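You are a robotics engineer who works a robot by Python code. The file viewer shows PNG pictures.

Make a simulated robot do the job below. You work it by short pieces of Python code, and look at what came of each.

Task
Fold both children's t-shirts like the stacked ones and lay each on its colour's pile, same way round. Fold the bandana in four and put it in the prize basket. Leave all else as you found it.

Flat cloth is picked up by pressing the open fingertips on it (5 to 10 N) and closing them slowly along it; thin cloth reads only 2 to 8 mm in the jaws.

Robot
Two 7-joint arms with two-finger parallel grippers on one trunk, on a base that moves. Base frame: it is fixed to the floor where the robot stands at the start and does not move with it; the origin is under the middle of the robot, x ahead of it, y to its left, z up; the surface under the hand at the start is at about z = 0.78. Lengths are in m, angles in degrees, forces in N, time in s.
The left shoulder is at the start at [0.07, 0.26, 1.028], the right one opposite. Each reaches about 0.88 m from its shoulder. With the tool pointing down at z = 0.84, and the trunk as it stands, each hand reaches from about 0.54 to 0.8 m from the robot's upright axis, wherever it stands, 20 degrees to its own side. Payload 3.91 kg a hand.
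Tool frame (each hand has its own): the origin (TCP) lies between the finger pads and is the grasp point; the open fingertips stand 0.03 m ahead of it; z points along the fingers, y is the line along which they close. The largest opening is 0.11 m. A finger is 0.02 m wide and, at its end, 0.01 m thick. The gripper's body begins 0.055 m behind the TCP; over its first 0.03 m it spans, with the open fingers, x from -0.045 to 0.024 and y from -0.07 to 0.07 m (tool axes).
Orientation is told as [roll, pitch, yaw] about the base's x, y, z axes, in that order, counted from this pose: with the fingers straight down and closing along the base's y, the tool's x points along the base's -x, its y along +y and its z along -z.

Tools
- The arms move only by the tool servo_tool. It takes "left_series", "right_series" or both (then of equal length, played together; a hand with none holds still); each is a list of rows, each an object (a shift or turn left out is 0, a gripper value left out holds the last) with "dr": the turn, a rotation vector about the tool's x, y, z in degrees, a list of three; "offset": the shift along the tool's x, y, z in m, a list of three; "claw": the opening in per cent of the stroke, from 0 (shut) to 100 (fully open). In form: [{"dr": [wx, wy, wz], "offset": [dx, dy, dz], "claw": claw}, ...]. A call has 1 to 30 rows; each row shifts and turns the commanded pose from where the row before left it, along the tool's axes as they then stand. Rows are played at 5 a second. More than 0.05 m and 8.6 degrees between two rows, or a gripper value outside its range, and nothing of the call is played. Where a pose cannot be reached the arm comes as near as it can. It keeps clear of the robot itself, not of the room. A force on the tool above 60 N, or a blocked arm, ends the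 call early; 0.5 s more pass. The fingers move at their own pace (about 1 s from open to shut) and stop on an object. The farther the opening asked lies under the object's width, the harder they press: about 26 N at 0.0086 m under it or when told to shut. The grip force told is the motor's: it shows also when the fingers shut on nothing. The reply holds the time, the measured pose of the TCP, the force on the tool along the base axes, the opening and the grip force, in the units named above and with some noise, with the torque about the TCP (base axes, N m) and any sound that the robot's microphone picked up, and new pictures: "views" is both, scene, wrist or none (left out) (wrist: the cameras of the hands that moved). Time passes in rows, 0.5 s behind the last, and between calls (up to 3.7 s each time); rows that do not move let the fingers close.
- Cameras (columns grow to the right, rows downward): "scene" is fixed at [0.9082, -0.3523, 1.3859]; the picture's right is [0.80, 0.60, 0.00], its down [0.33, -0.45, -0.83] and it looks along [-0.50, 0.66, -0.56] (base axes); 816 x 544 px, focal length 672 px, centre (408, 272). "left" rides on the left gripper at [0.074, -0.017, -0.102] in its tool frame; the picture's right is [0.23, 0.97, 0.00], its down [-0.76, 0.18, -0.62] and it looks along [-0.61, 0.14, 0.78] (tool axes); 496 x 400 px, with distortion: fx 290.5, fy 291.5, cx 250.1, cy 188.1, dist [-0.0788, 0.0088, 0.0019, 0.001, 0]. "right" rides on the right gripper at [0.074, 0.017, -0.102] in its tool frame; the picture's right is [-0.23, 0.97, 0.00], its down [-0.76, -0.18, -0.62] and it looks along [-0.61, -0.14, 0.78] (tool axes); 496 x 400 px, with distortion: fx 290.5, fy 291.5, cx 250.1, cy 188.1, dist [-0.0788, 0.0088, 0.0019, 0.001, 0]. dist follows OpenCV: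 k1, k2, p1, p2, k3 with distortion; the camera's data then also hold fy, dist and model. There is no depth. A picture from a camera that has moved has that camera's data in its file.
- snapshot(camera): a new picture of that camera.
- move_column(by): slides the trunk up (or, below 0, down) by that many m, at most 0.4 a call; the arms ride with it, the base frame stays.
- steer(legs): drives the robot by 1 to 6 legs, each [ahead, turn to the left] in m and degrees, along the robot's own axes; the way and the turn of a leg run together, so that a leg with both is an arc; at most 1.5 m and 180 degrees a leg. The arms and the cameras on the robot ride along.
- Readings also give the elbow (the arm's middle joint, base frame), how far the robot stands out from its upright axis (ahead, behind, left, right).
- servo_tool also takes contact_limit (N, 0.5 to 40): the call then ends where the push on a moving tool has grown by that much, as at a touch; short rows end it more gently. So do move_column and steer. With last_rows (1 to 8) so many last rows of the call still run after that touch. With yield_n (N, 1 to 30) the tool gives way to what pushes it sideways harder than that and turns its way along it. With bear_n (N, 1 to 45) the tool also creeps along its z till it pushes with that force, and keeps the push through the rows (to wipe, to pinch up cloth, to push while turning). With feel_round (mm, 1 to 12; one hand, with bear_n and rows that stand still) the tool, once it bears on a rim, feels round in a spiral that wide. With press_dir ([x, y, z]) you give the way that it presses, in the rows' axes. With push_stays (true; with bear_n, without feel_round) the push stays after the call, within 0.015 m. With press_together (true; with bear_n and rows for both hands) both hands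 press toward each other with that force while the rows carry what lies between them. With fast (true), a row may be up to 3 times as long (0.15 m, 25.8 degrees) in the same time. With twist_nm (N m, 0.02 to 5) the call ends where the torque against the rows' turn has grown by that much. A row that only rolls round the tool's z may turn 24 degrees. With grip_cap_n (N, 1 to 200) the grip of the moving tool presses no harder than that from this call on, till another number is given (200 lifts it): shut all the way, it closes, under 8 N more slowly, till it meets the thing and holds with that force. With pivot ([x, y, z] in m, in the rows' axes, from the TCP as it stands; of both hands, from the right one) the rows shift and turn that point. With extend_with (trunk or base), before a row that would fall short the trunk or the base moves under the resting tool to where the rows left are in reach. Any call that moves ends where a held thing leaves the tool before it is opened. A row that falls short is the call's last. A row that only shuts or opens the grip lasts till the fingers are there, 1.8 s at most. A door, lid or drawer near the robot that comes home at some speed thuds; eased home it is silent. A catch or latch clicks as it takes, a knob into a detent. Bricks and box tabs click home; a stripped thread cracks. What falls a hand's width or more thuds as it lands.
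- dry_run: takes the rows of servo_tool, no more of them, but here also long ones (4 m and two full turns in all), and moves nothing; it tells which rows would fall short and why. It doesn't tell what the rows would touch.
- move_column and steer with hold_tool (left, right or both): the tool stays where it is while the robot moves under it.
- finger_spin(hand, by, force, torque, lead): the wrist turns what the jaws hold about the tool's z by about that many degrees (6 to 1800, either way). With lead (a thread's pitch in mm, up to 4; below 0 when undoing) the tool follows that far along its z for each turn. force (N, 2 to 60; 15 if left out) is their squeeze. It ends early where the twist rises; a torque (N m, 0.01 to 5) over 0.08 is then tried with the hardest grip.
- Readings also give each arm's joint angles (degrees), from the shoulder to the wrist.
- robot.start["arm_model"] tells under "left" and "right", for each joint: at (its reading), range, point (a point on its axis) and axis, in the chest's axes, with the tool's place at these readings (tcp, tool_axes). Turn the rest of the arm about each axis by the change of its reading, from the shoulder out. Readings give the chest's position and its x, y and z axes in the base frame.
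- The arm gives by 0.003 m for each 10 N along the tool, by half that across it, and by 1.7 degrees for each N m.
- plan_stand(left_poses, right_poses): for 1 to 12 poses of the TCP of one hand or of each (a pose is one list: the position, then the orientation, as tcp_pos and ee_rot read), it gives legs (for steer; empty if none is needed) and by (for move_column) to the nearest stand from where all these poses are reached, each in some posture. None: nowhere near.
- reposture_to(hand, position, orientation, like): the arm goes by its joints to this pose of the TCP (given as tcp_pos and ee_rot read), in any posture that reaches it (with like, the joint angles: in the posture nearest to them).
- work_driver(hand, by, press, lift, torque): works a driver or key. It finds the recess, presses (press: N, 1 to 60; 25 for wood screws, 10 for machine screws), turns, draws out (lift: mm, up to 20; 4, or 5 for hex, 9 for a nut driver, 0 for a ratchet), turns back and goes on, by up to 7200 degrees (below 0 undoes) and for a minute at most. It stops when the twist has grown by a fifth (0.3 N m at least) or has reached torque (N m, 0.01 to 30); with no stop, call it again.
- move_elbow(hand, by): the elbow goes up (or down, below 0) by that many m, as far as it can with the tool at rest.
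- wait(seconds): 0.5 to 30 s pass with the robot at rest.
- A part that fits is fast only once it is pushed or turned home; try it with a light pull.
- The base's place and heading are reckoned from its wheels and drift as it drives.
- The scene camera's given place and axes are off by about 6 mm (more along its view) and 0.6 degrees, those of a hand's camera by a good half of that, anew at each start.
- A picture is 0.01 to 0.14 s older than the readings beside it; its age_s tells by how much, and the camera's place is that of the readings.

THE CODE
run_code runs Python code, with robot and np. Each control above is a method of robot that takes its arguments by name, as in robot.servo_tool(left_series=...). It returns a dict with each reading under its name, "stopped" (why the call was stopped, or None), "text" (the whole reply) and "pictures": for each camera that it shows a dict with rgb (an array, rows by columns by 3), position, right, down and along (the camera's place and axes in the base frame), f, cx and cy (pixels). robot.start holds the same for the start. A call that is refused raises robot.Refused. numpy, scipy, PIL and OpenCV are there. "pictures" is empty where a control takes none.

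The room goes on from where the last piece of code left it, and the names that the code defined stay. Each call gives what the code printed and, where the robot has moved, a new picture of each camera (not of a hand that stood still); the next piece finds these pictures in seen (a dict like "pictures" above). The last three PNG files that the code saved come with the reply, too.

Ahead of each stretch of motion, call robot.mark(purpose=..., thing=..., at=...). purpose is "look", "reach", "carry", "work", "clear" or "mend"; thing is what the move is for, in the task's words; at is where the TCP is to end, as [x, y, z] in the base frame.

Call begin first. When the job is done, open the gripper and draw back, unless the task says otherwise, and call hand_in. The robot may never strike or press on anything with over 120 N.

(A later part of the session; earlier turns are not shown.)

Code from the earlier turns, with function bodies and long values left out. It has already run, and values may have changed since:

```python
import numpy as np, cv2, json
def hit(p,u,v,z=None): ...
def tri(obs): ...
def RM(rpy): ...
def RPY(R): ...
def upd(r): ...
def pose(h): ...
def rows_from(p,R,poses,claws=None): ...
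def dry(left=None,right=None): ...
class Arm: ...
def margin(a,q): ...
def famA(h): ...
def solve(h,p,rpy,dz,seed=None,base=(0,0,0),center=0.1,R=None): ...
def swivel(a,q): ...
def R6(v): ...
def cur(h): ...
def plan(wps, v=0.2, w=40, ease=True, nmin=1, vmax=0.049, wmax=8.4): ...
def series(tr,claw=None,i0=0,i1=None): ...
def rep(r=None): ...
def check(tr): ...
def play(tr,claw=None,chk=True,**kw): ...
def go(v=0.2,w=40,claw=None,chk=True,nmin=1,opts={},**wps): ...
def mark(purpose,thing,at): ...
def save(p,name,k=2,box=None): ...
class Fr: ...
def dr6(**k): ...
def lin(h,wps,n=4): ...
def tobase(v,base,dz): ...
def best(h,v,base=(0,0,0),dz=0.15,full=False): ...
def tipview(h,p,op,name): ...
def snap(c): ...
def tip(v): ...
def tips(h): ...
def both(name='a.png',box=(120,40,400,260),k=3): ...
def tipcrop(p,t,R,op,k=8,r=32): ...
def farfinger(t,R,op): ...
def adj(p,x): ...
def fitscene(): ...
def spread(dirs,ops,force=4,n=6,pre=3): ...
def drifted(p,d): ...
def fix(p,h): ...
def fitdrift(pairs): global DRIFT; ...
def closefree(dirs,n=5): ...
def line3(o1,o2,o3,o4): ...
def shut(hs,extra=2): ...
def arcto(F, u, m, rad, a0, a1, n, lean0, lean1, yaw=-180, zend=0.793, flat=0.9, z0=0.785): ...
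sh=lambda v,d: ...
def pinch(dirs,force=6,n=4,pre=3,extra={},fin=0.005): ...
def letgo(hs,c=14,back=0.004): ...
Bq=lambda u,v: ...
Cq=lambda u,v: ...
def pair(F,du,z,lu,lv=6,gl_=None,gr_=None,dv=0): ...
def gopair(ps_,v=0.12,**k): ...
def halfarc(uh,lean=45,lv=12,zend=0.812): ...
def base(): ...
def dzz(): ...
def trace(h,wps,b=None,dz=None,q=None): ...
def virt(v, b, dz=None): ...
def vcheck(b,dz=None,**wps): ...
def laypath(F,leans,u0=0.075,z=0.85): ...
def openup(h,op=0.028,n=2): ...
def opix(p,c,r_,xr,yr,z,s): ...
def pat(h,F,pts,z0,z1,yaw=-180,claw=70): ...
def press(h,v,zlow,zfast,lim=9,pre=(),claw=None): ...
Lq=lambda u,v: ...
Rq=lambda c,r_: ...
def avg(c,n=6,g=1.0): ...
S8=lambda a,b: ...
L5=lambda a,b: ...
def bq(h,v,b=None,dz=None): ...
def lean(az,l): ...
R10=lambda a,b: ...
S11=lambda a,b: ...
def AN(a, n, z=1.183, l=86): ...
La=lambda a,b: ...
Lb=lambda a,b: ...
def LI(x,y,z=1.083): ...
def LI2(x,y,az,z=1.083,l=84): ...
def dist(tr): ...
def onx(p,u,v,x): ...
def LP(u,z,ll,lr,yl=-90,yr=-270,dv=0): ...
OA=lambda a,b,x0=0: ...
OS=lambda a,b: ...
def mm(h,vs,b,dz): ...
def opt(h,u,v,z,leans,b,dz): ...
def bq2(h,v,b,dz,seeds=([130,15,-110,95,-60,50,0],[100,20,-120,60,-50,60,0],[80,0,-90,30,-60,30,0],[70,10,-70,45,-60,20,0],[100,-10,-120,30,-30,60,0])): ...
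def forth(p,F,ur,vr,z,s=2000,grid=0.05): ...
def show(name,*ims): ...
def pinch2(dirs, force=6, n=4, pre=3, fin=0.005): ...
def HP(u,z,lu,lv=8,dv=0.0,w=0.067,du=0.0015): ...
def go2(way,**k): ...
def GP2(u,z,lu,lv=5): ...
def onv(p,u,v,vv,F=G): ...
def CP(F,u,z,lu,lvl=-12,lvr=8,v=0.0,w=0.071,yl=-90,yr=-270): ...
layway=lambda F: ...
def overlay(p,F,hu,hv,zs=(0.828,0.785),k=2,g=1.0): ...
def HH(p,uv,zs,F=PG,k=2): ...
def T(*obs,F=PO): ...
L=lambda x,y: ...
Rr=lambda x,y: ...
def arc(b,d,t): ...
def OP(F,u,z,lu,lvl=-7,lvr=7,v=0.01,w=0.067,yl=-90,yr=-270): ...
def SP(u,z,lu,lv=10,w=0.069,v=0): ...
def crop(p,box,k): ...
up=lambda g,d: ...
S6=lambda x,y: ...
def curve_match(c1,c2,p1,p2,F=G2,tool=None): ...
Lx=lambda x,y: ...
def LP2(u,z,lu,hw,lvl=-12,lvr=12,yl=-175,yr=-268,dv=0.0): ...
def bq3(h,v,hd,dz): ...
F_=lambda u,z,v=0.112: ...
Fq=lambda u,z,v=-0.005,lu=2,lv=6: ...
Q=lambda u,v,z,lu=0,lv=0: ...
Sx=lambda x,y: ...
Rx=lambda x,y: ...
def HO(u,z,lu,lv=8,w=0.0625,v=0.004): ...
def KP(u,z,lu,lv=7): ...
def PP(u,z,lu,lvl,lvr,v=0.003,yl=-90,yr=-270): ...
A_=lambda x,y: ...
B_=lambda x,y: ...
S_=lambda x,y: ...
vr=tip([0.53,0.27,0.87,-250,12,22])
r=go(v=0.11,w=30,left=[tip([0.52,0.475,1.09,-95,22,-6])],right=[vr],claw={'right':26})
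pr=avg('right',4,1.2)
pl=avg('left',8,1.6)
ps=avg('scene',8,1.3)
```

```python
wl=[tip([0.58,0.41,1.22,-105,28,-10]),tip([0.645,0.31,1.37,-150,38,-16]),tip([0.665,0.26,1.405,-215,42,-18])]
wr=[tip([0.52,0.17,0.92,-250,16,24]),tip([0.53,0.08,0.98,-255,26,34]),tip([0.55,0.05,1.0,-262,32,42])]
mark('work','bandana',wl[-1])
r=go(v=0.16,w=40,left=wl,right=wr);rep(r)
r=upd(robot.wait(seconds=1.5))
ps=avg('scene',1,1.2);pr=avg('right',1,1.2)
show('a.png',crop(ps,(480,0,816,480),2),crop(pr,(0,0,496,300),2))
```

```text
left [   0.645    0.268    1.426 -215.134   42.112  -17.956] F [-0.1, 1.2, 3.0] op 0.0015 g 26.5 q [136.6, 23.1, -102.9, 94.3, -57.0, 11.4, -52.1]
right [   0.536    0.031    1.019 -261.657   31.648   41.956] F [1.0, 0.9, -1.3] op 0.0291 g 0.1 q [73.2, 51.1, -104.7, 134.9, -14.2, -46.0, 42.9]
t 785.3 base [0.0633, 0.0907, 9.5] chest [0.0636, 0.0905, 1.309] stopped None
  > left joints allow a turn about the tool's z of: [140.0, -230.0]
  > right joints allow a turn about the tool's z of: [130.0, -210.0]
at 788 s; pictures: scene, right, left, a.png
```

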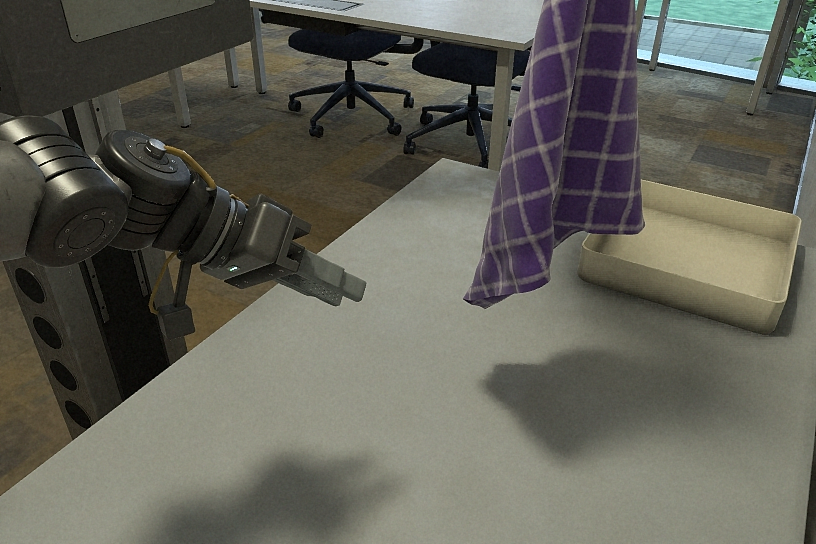

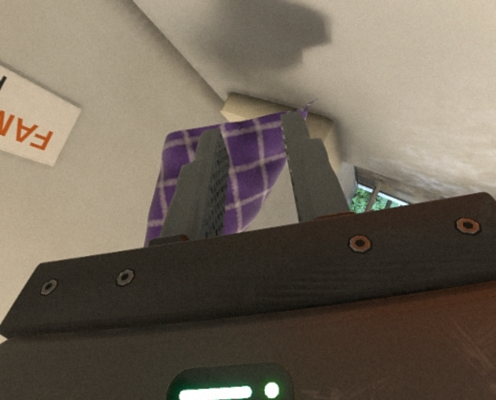

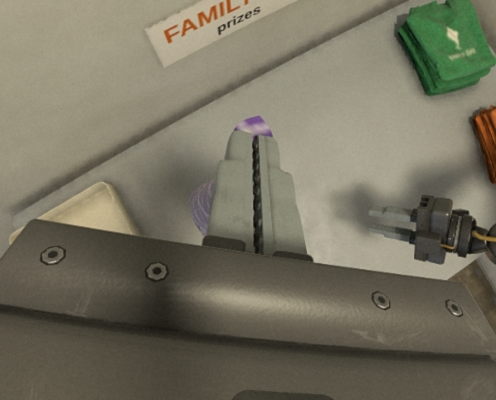

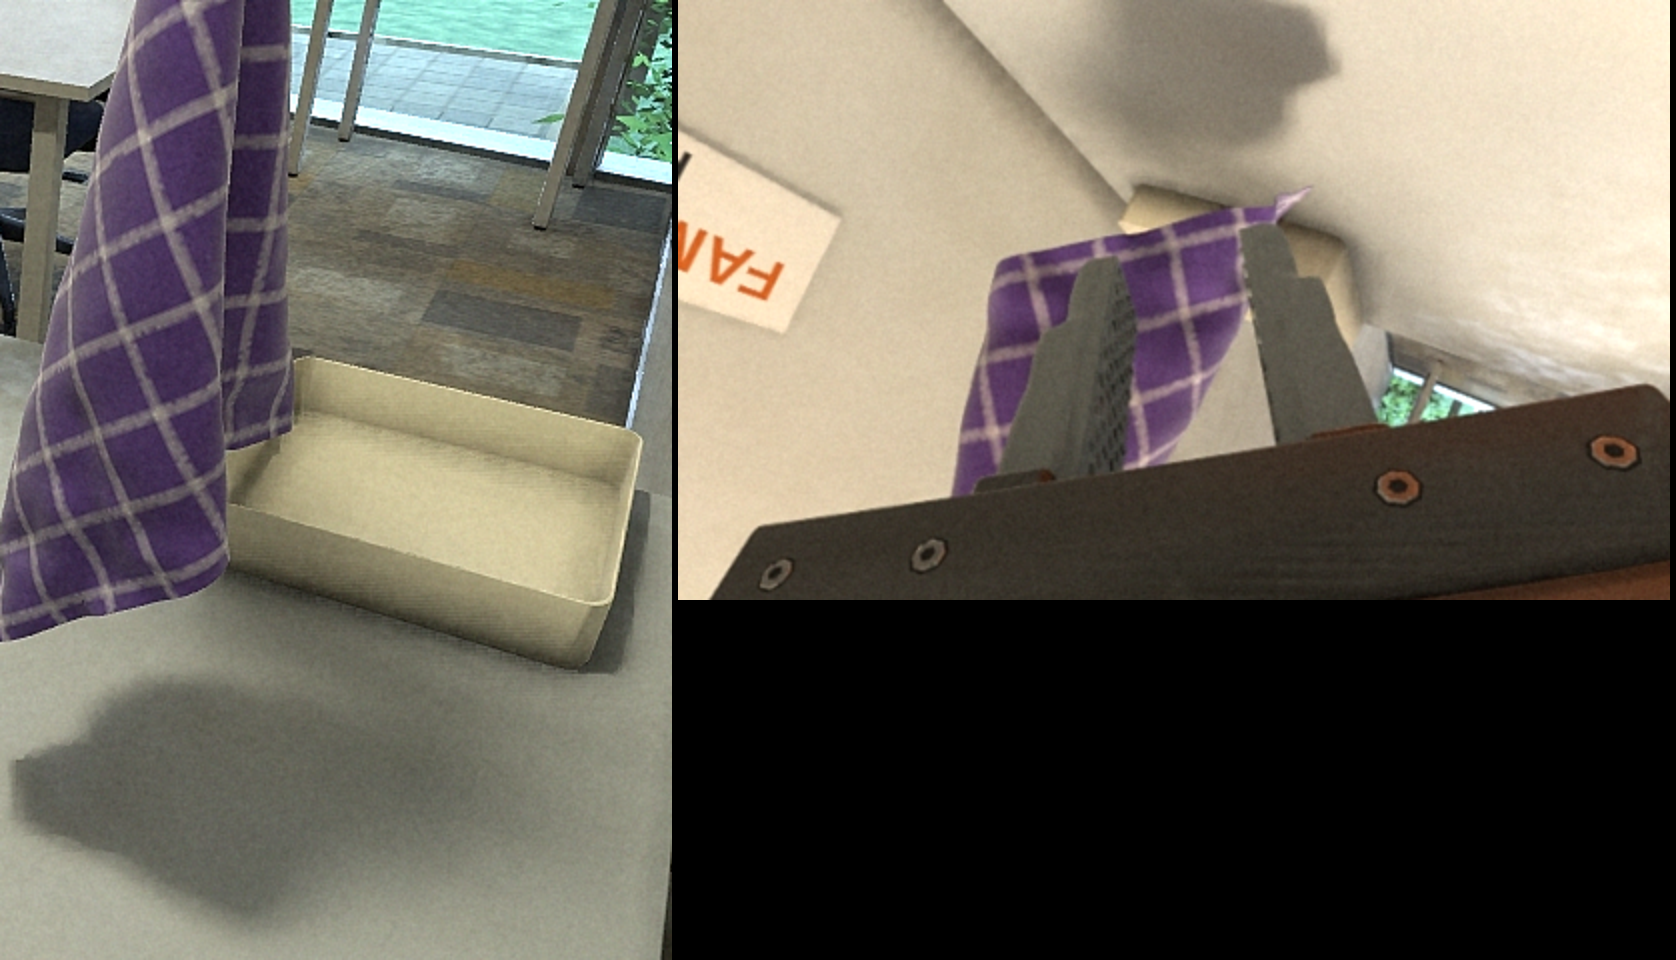

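```python
r=upd(robot.wait(seconds=5))
p1=snap('scene');r=upd(robot.wait(seconds=0.6));p2=snap('scene');pr=avg('right',1,1.2);pl=avg('left',1,1.2)
g_=lambda p:dict(p,rgb=np.clip(p['rgb']*1.35,0,255).astype(np.uint8))
show('a.png',crop(g_(p1),(440,0,700,330),3),crop(g_(p2),(440,0,700,330),3))
show('b.png',crop(pr,(100,60,380,260),3),crop(pl,(130,80,380,260),3))
```

```text
at 796 s; pictures: scene, a.png, b.png
```

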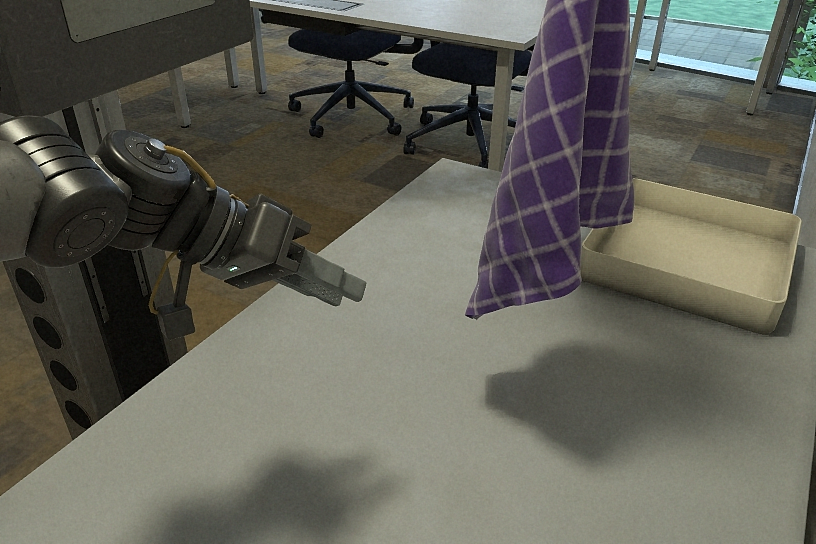

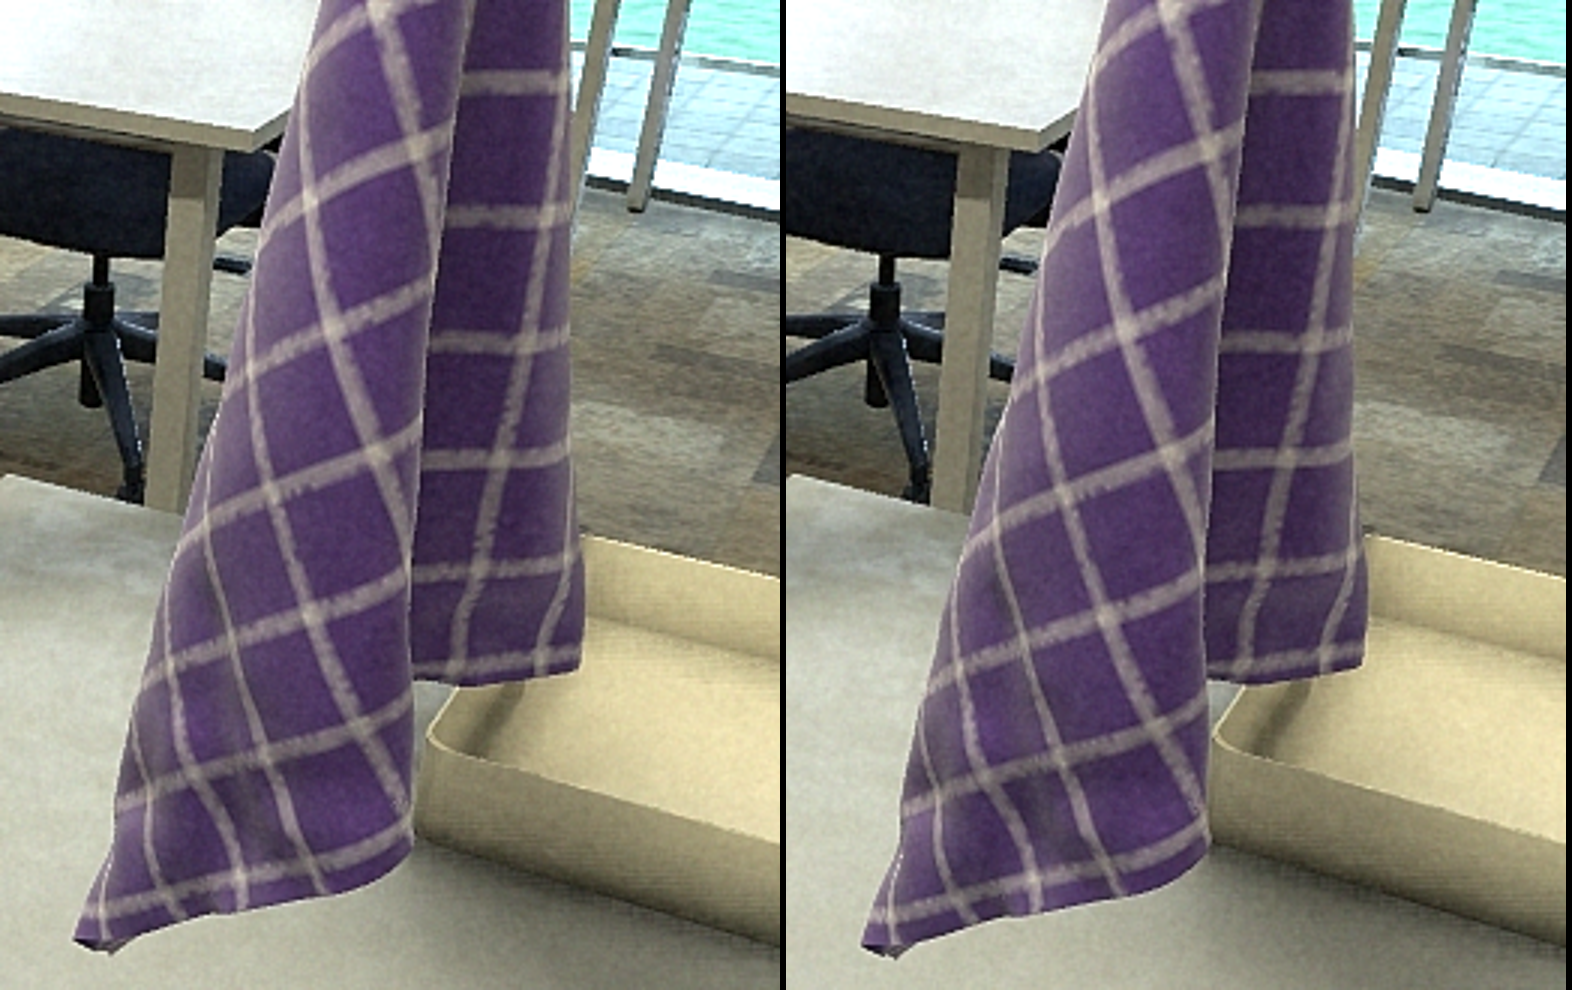

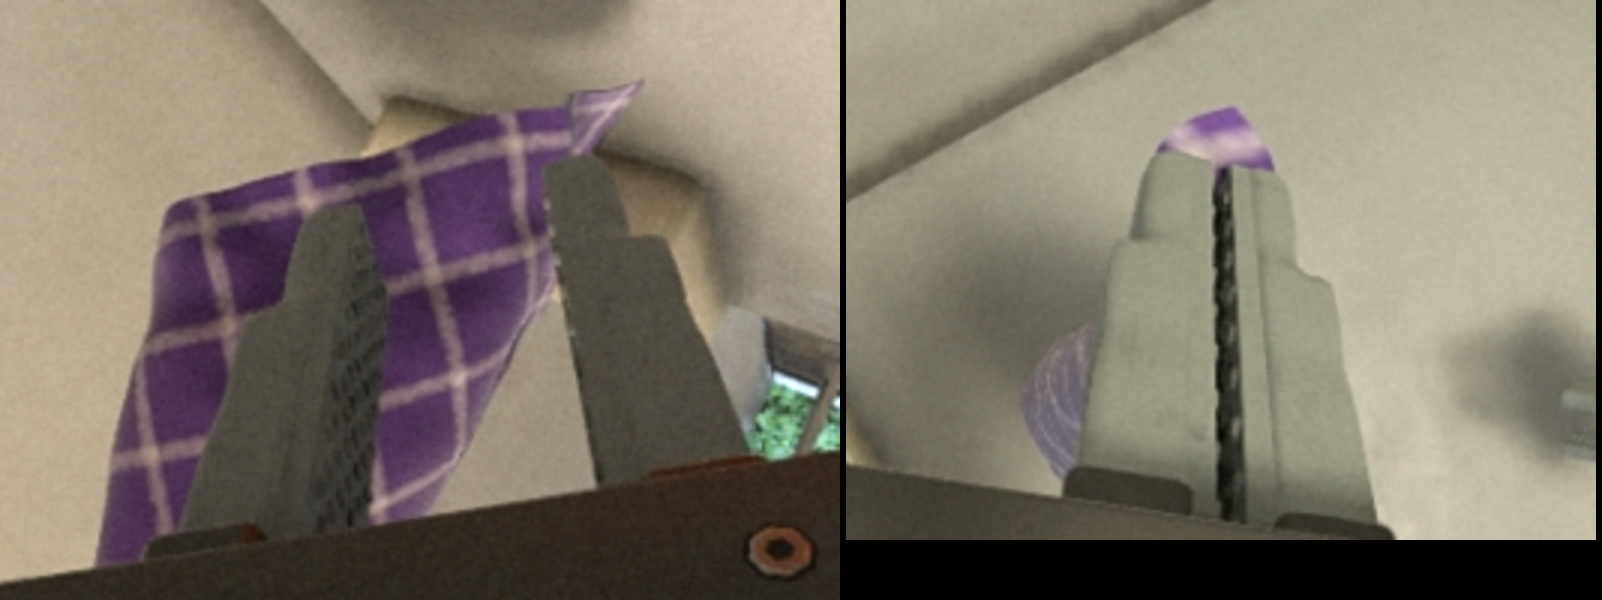

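```python
print(tri([(p2,465,314),(pr,314,87)]))
r=go(v=0.05,w=28,left=[tip([0.665,0.26,1.405,-290,42,-18])]);rep(r)
r=upd(robot.wait(seconds=3))
ps=avg('scene',1,1.35);pr=avg('right',1,1.2)
show('a.png',crop(ps,(440,0,720,340),3),crop(pr,(100,40,380,260),3))
```

```text
(array([0.57633995, 0.21830426, 0.88329917]), [0.0019373580965438638, 0.0019373580965439336])
left [   0.645    0.267    1.427 -289.875   42.028  -17.799] F [-0.2, 1.2, 3.1] op 0.0015 g 25.9 q [142.7, 21.3, -114.1, 95.6, -46.9, 14.7, -122.7]
right [   0.536    0.031    1.019 -261.657   31.648   41.956] F [1.0, 1.2, -1.3] op 0.0291 g 0.0 q [72.9, 51.1, -104.7, 134.8, -14.0, -46.0, 42.5]
t 799.2 base [0.0633, 0.0907, 9.5] chest [0.0635, 0.0909, 1.3101] stopped None
  > left joints allow a turn about the tool's z of: [60.0, -300.0]
at 802 s; pictures: scene, left, a.png
```

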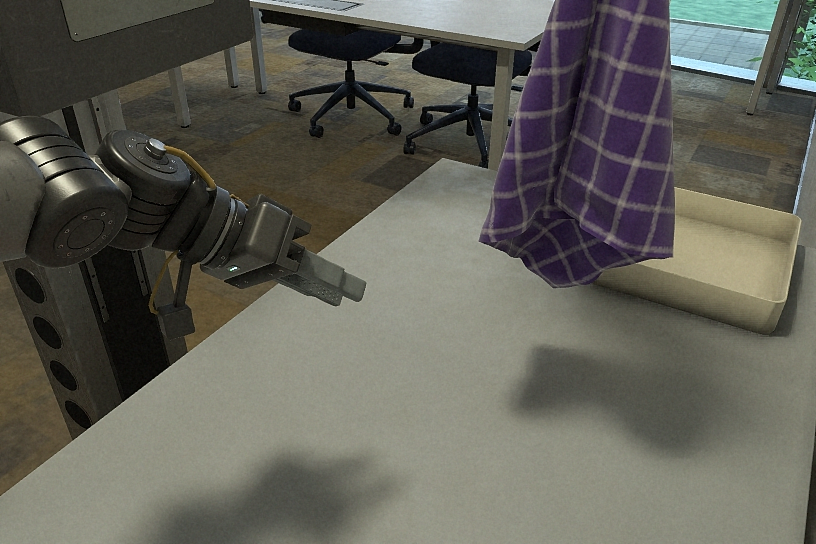

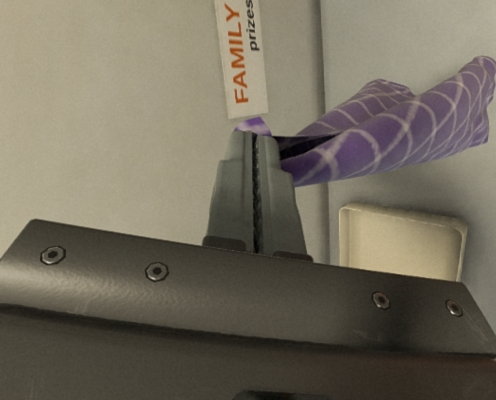

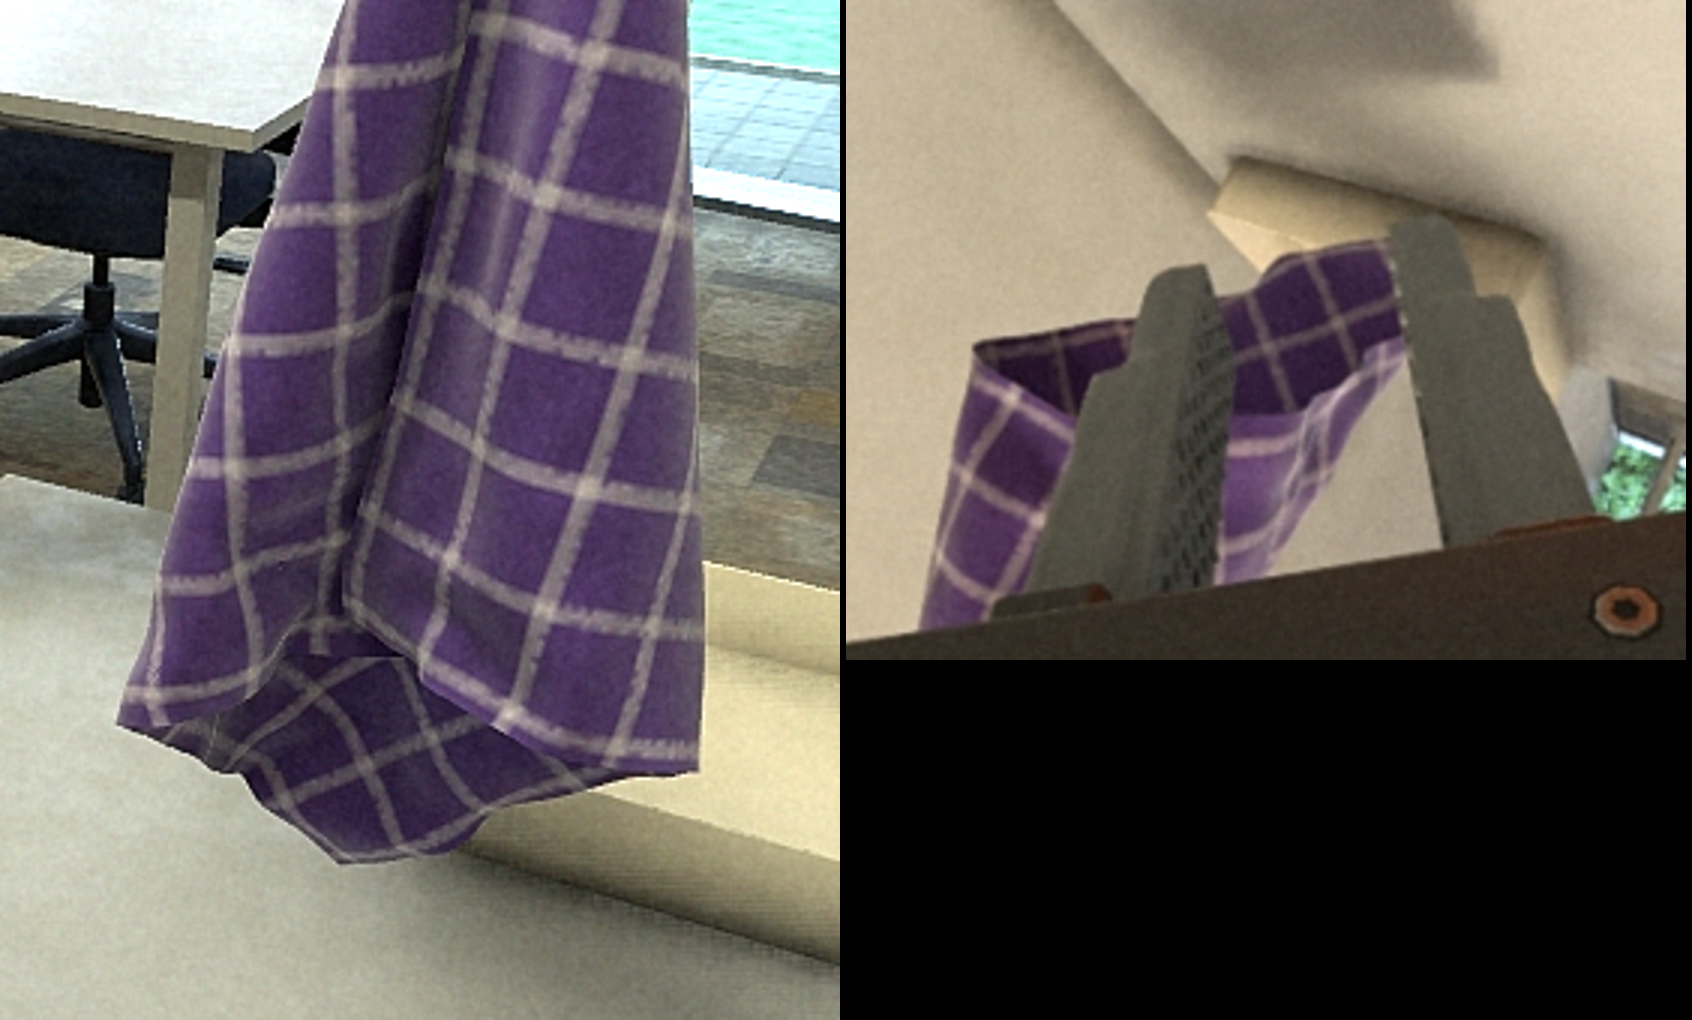

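```python
for z in (0.98,1.0,1.02): print(z,hit(ps,555,202,z).round(3))
print('right fold',tri([(ps,673,257),(pr,100+(975-846)/3,40+345/3)]))
az=70
v=tip(np.r_[0.615,0.10,0.995,az-360,lean(az,85)])
print(R6(v)[:,0].round(2),bq2('right',v,base(),dzz()))
mark('reach','bandana second corner',v)
r=go(v=0.1,w=35,claw={'right':60},right=[v]);rep(r)
ps=avg('scene',2,1.35);pr=avg('right',2,1.3)
show('a.png',crop(ps,(440,0,720,340),3),crop(pr,(60,0,440,280),3))
```

```text
0.98 [0.598 0.378 0.98 ]
1.0 [0.614 0.343 1.   ]
1.02 [0.631 0.307 1.02 ]
right fold (array([0.78139028, 0.26241271, 1.03166366]), [0.0019637124997741134, 0.00196371249977408])
[-0.03 -0.08 -1.  ] (40, [19, 35, -35, 104, -26, 5, 39])
left [   0.645    0.268    1.426 -289.777   41.964  -17.692] F [0.0, 1.2, 3.0] op 0.0015 g 25.8 q [142.6, 21.3, -114.1, 95.7, -47.0, 14.6, -122.6]
right [   0.605    0.071    0.998 -290.06    29.282   80.01 ] F [0.8, 0.4, -1.2] op 0.066 g 0.1 q [51.7, 47.0, -95.2, 104.4, 18.9, 5.8, 56.4]
t 804.5 base [0.0632, 0.0907, 9.5] chest [0.0634, 0.0908, 1.3102] stopped None
  > right joints allow a turn about the tool's z of: [120.0, -240.0]
at 805 s; pictures: scene, right, a.png
```

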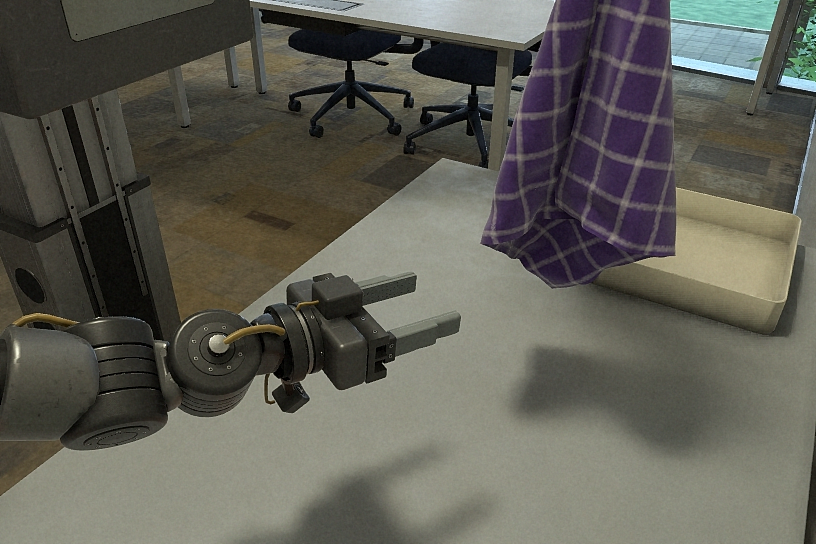

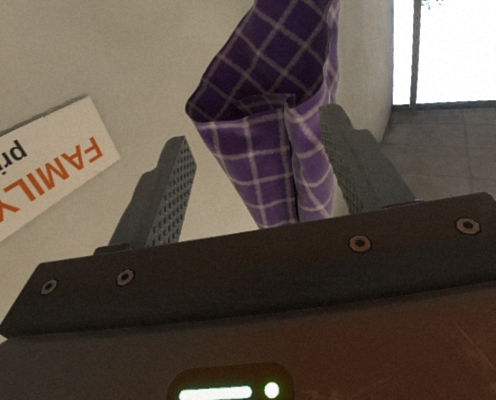

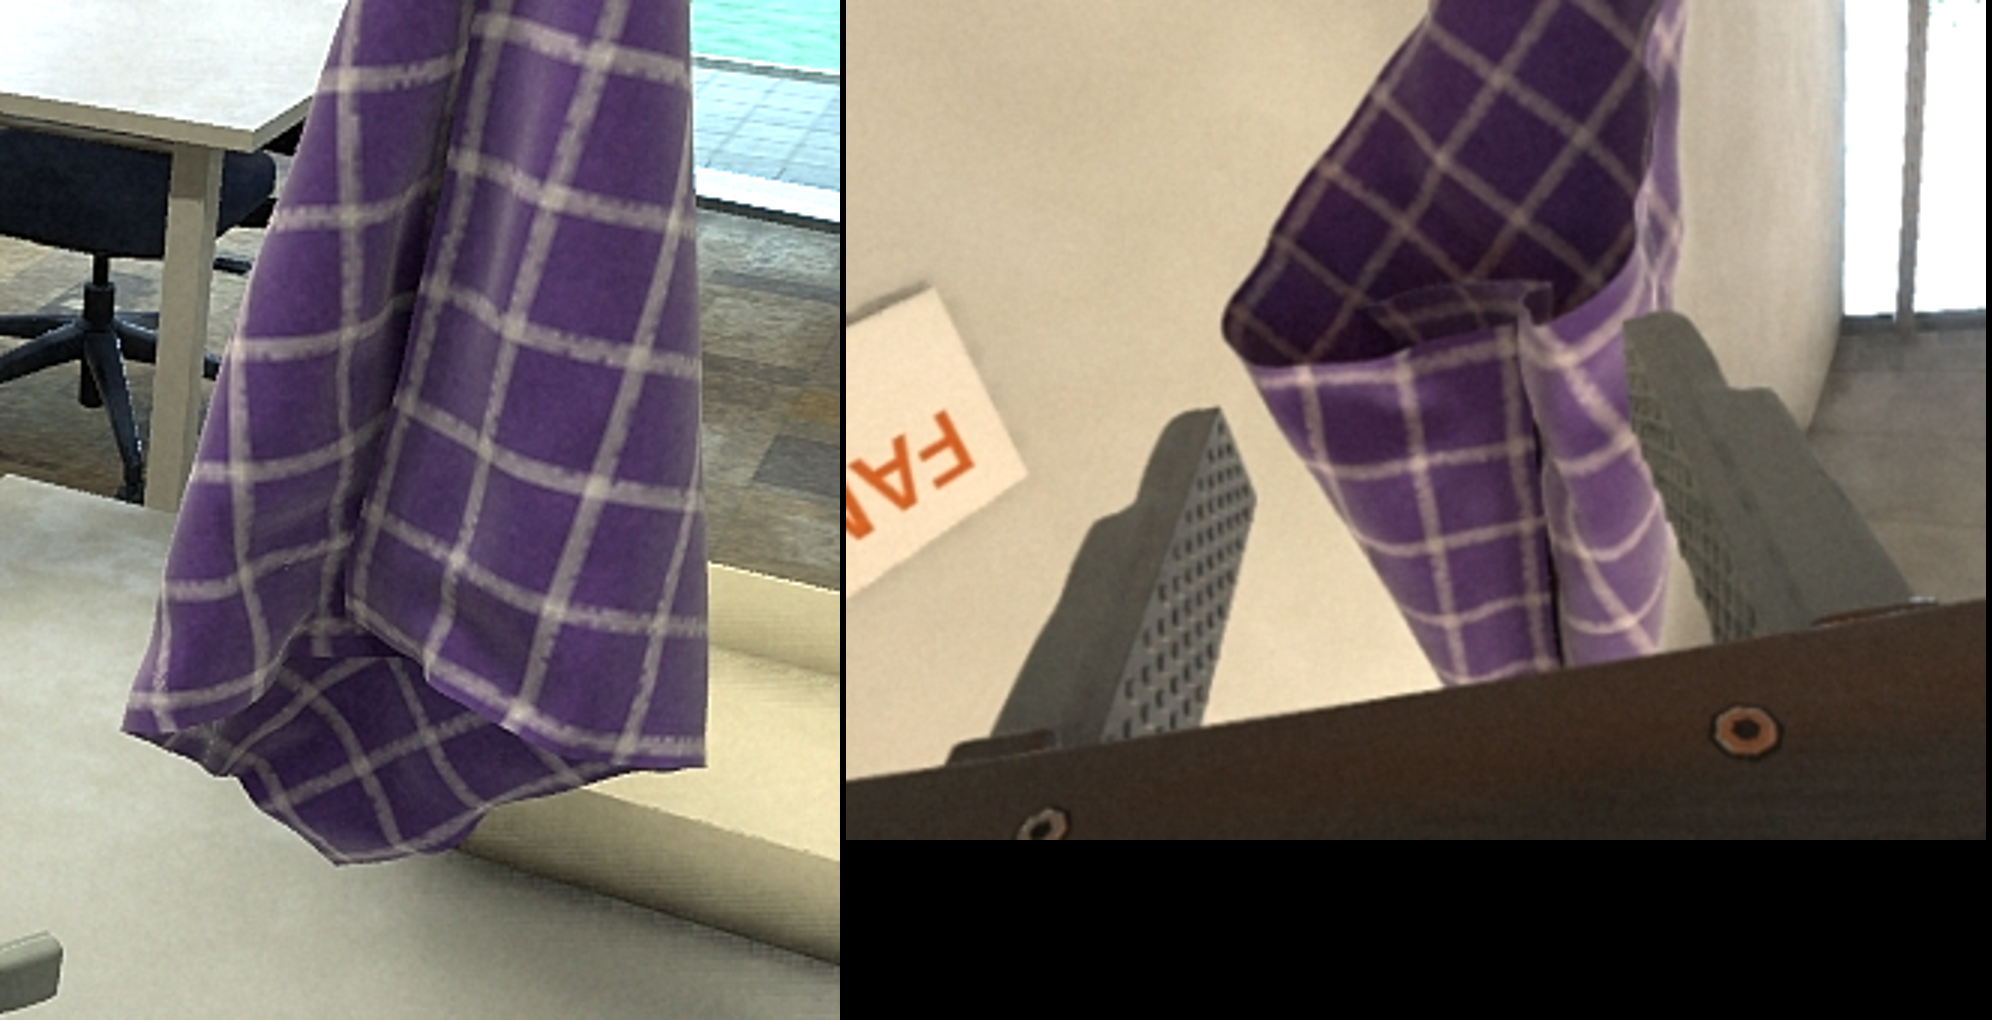

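```python
import inspect
sA=avg('scene',6);rA=avg('right',6);lA=avg('left',6)
show('a.png',sA['rgb']);show('b.png',crop(rA,(0,0,496,400),2),crop(lA,(0,0,496,400),2));show('c.png',crop(sA,(430,0,700,330),4))
rep()
```

```text
left [   0.645    0.268    1.426 -289.777   41.964  -17.692] F [0.0, 1.2, 3.0] op 0.0015 g 25.8 q [142.6, 21.3, -114.1, 95.7, -47.0, 14.6, -122.6]
right [   0.605    0.071    0.998 -290.06    29.282   80.01 ] F [0.8, 0.4, -1.2] op 0.066 g 0.1 q [51.7, 47.0, -95.2, 104.4, 18.9, 5.8, 56.4]
t 804.5 base [0.0632, 0.0907, 9.5] chest [0.0634, 0.0908, 1.3102] stopped None
at 805 s; pictures: a.png, b.png, c.png
```

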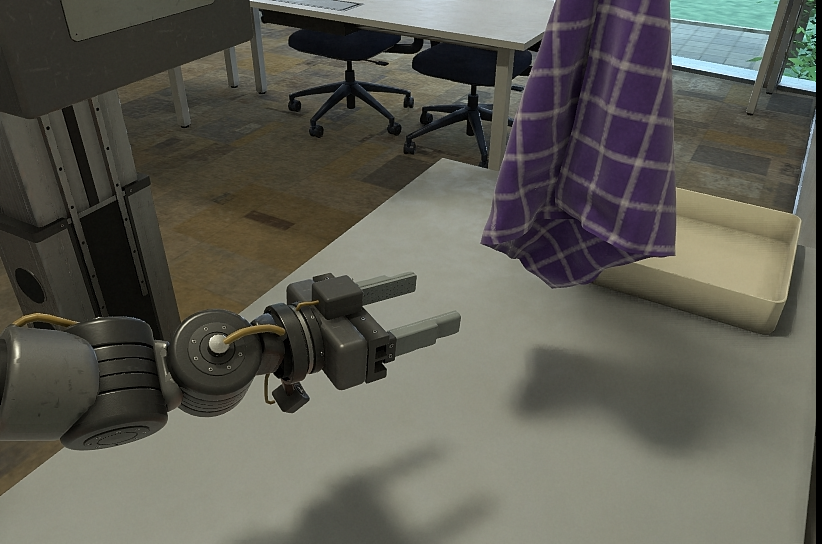

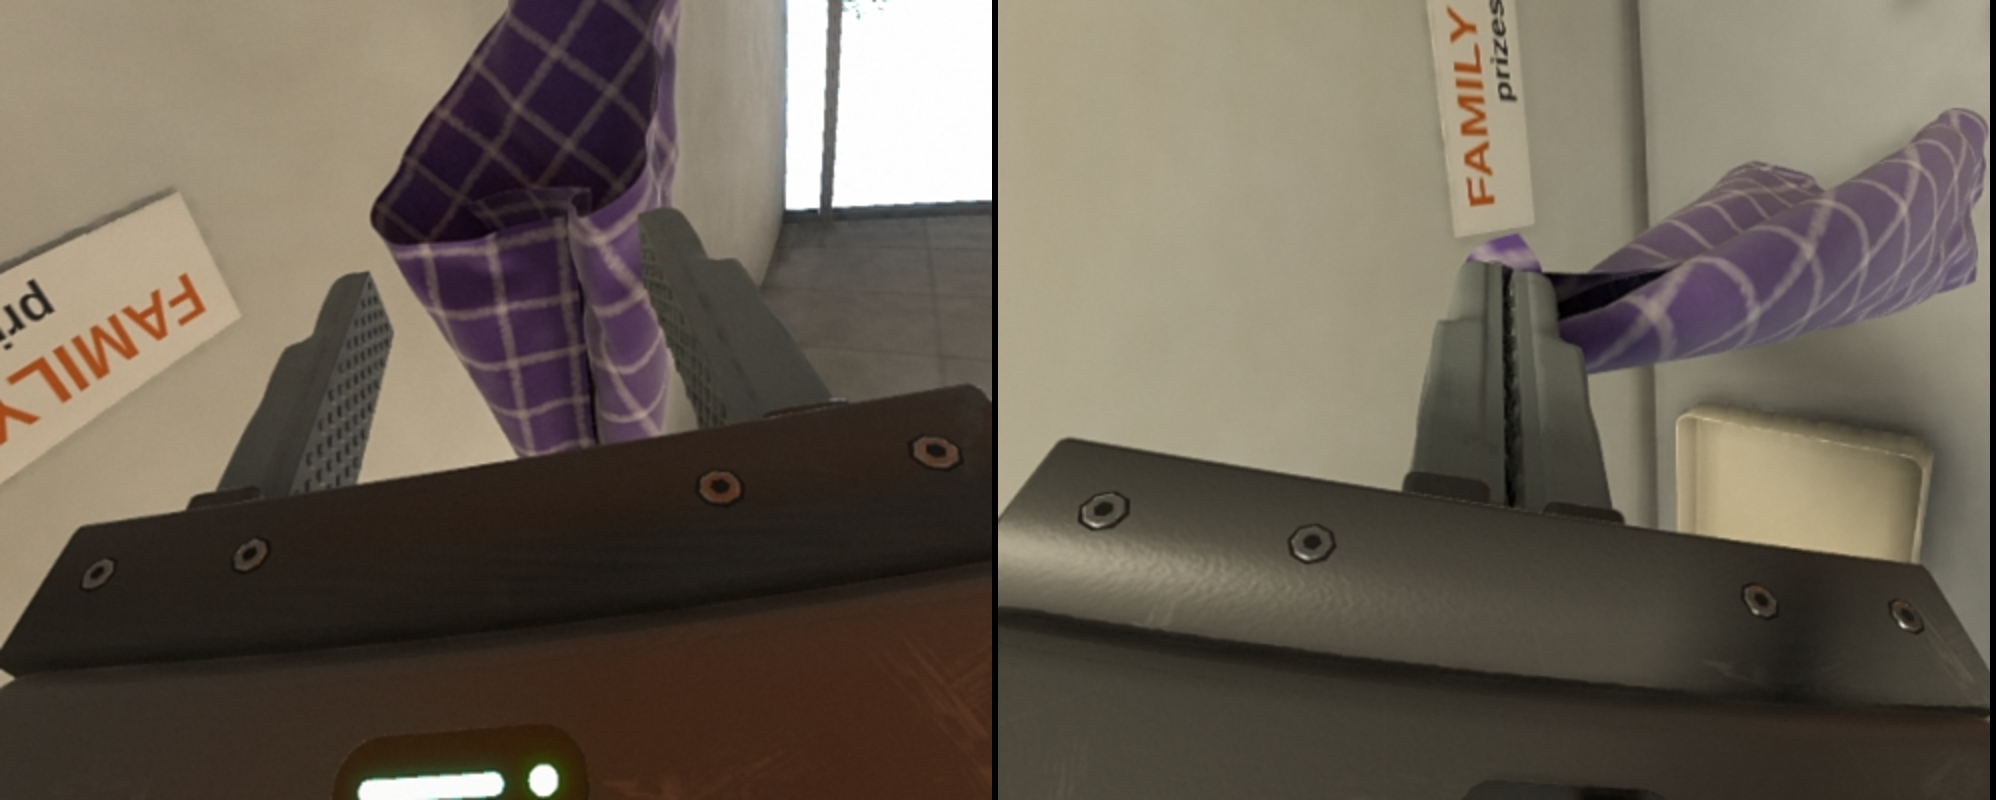

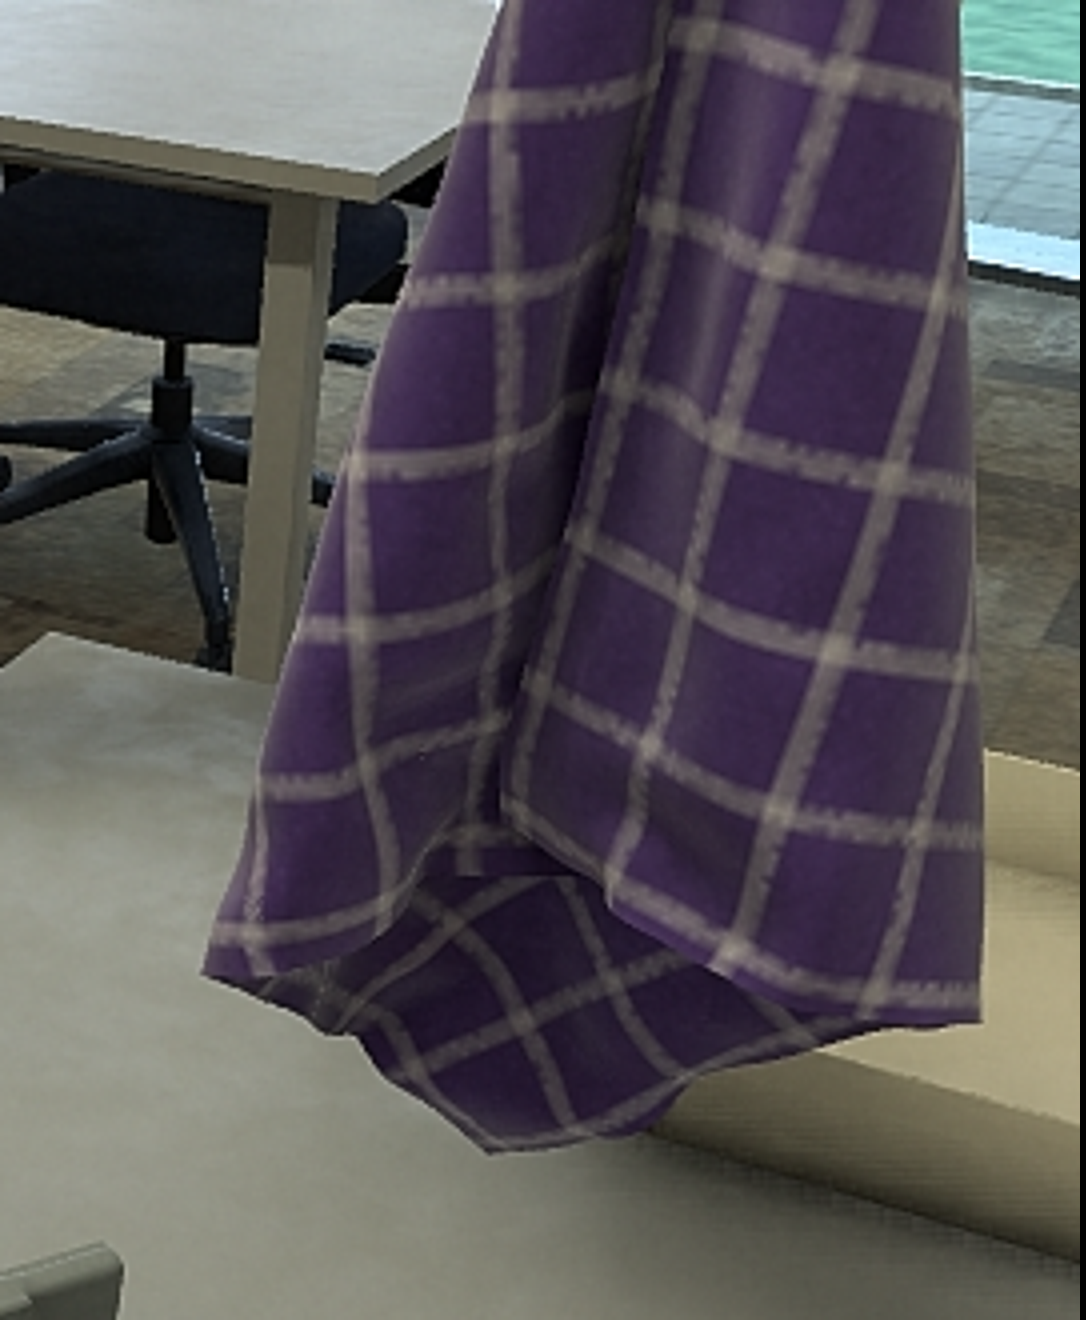

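```python
sA=avg('scene',12,1.6);rA=avg('right',12,1.5)
def gridcrop(p,box,k,step=10):
    im=crop(p,box,k).copy()
    for x in range((box[0]//step+1)*step,box[2],step):
        X=int((x-box[0]+0.5)*k);cv2.line(im,(X,0),(X,8),(255,255,0),1);cv2.putText(im,str(x),(X-14,22),cv2.FONT_HERSHEY_SIMPLEX,0.4,(255,255,0),1)
    for y in range((box[1]//step+1)*step,box[3],step):
        Y=int((y-box[1]+0.5)*k);cv2.line(im,(0,Y),(8,Y),(255,255,0),1);cv2.putText(im,str(y),(10,Y+4),cv2.FONT_HERSHEY_SIMPLEX,0.4,(255,255,0),1)
    return im
show('a.png',gridcrop(rA,(175,40,345,235),7));show('b.png',gridcrop(sA,(470,130,690,300),6))
print(rA['position'],sA['position'])
```

```text
[ 0.55459143 -0.02718876  0.93544402] [ 0.92248071 -0.32973439  1.38309398]
at 805 s; pictures: a.png, b.png
```

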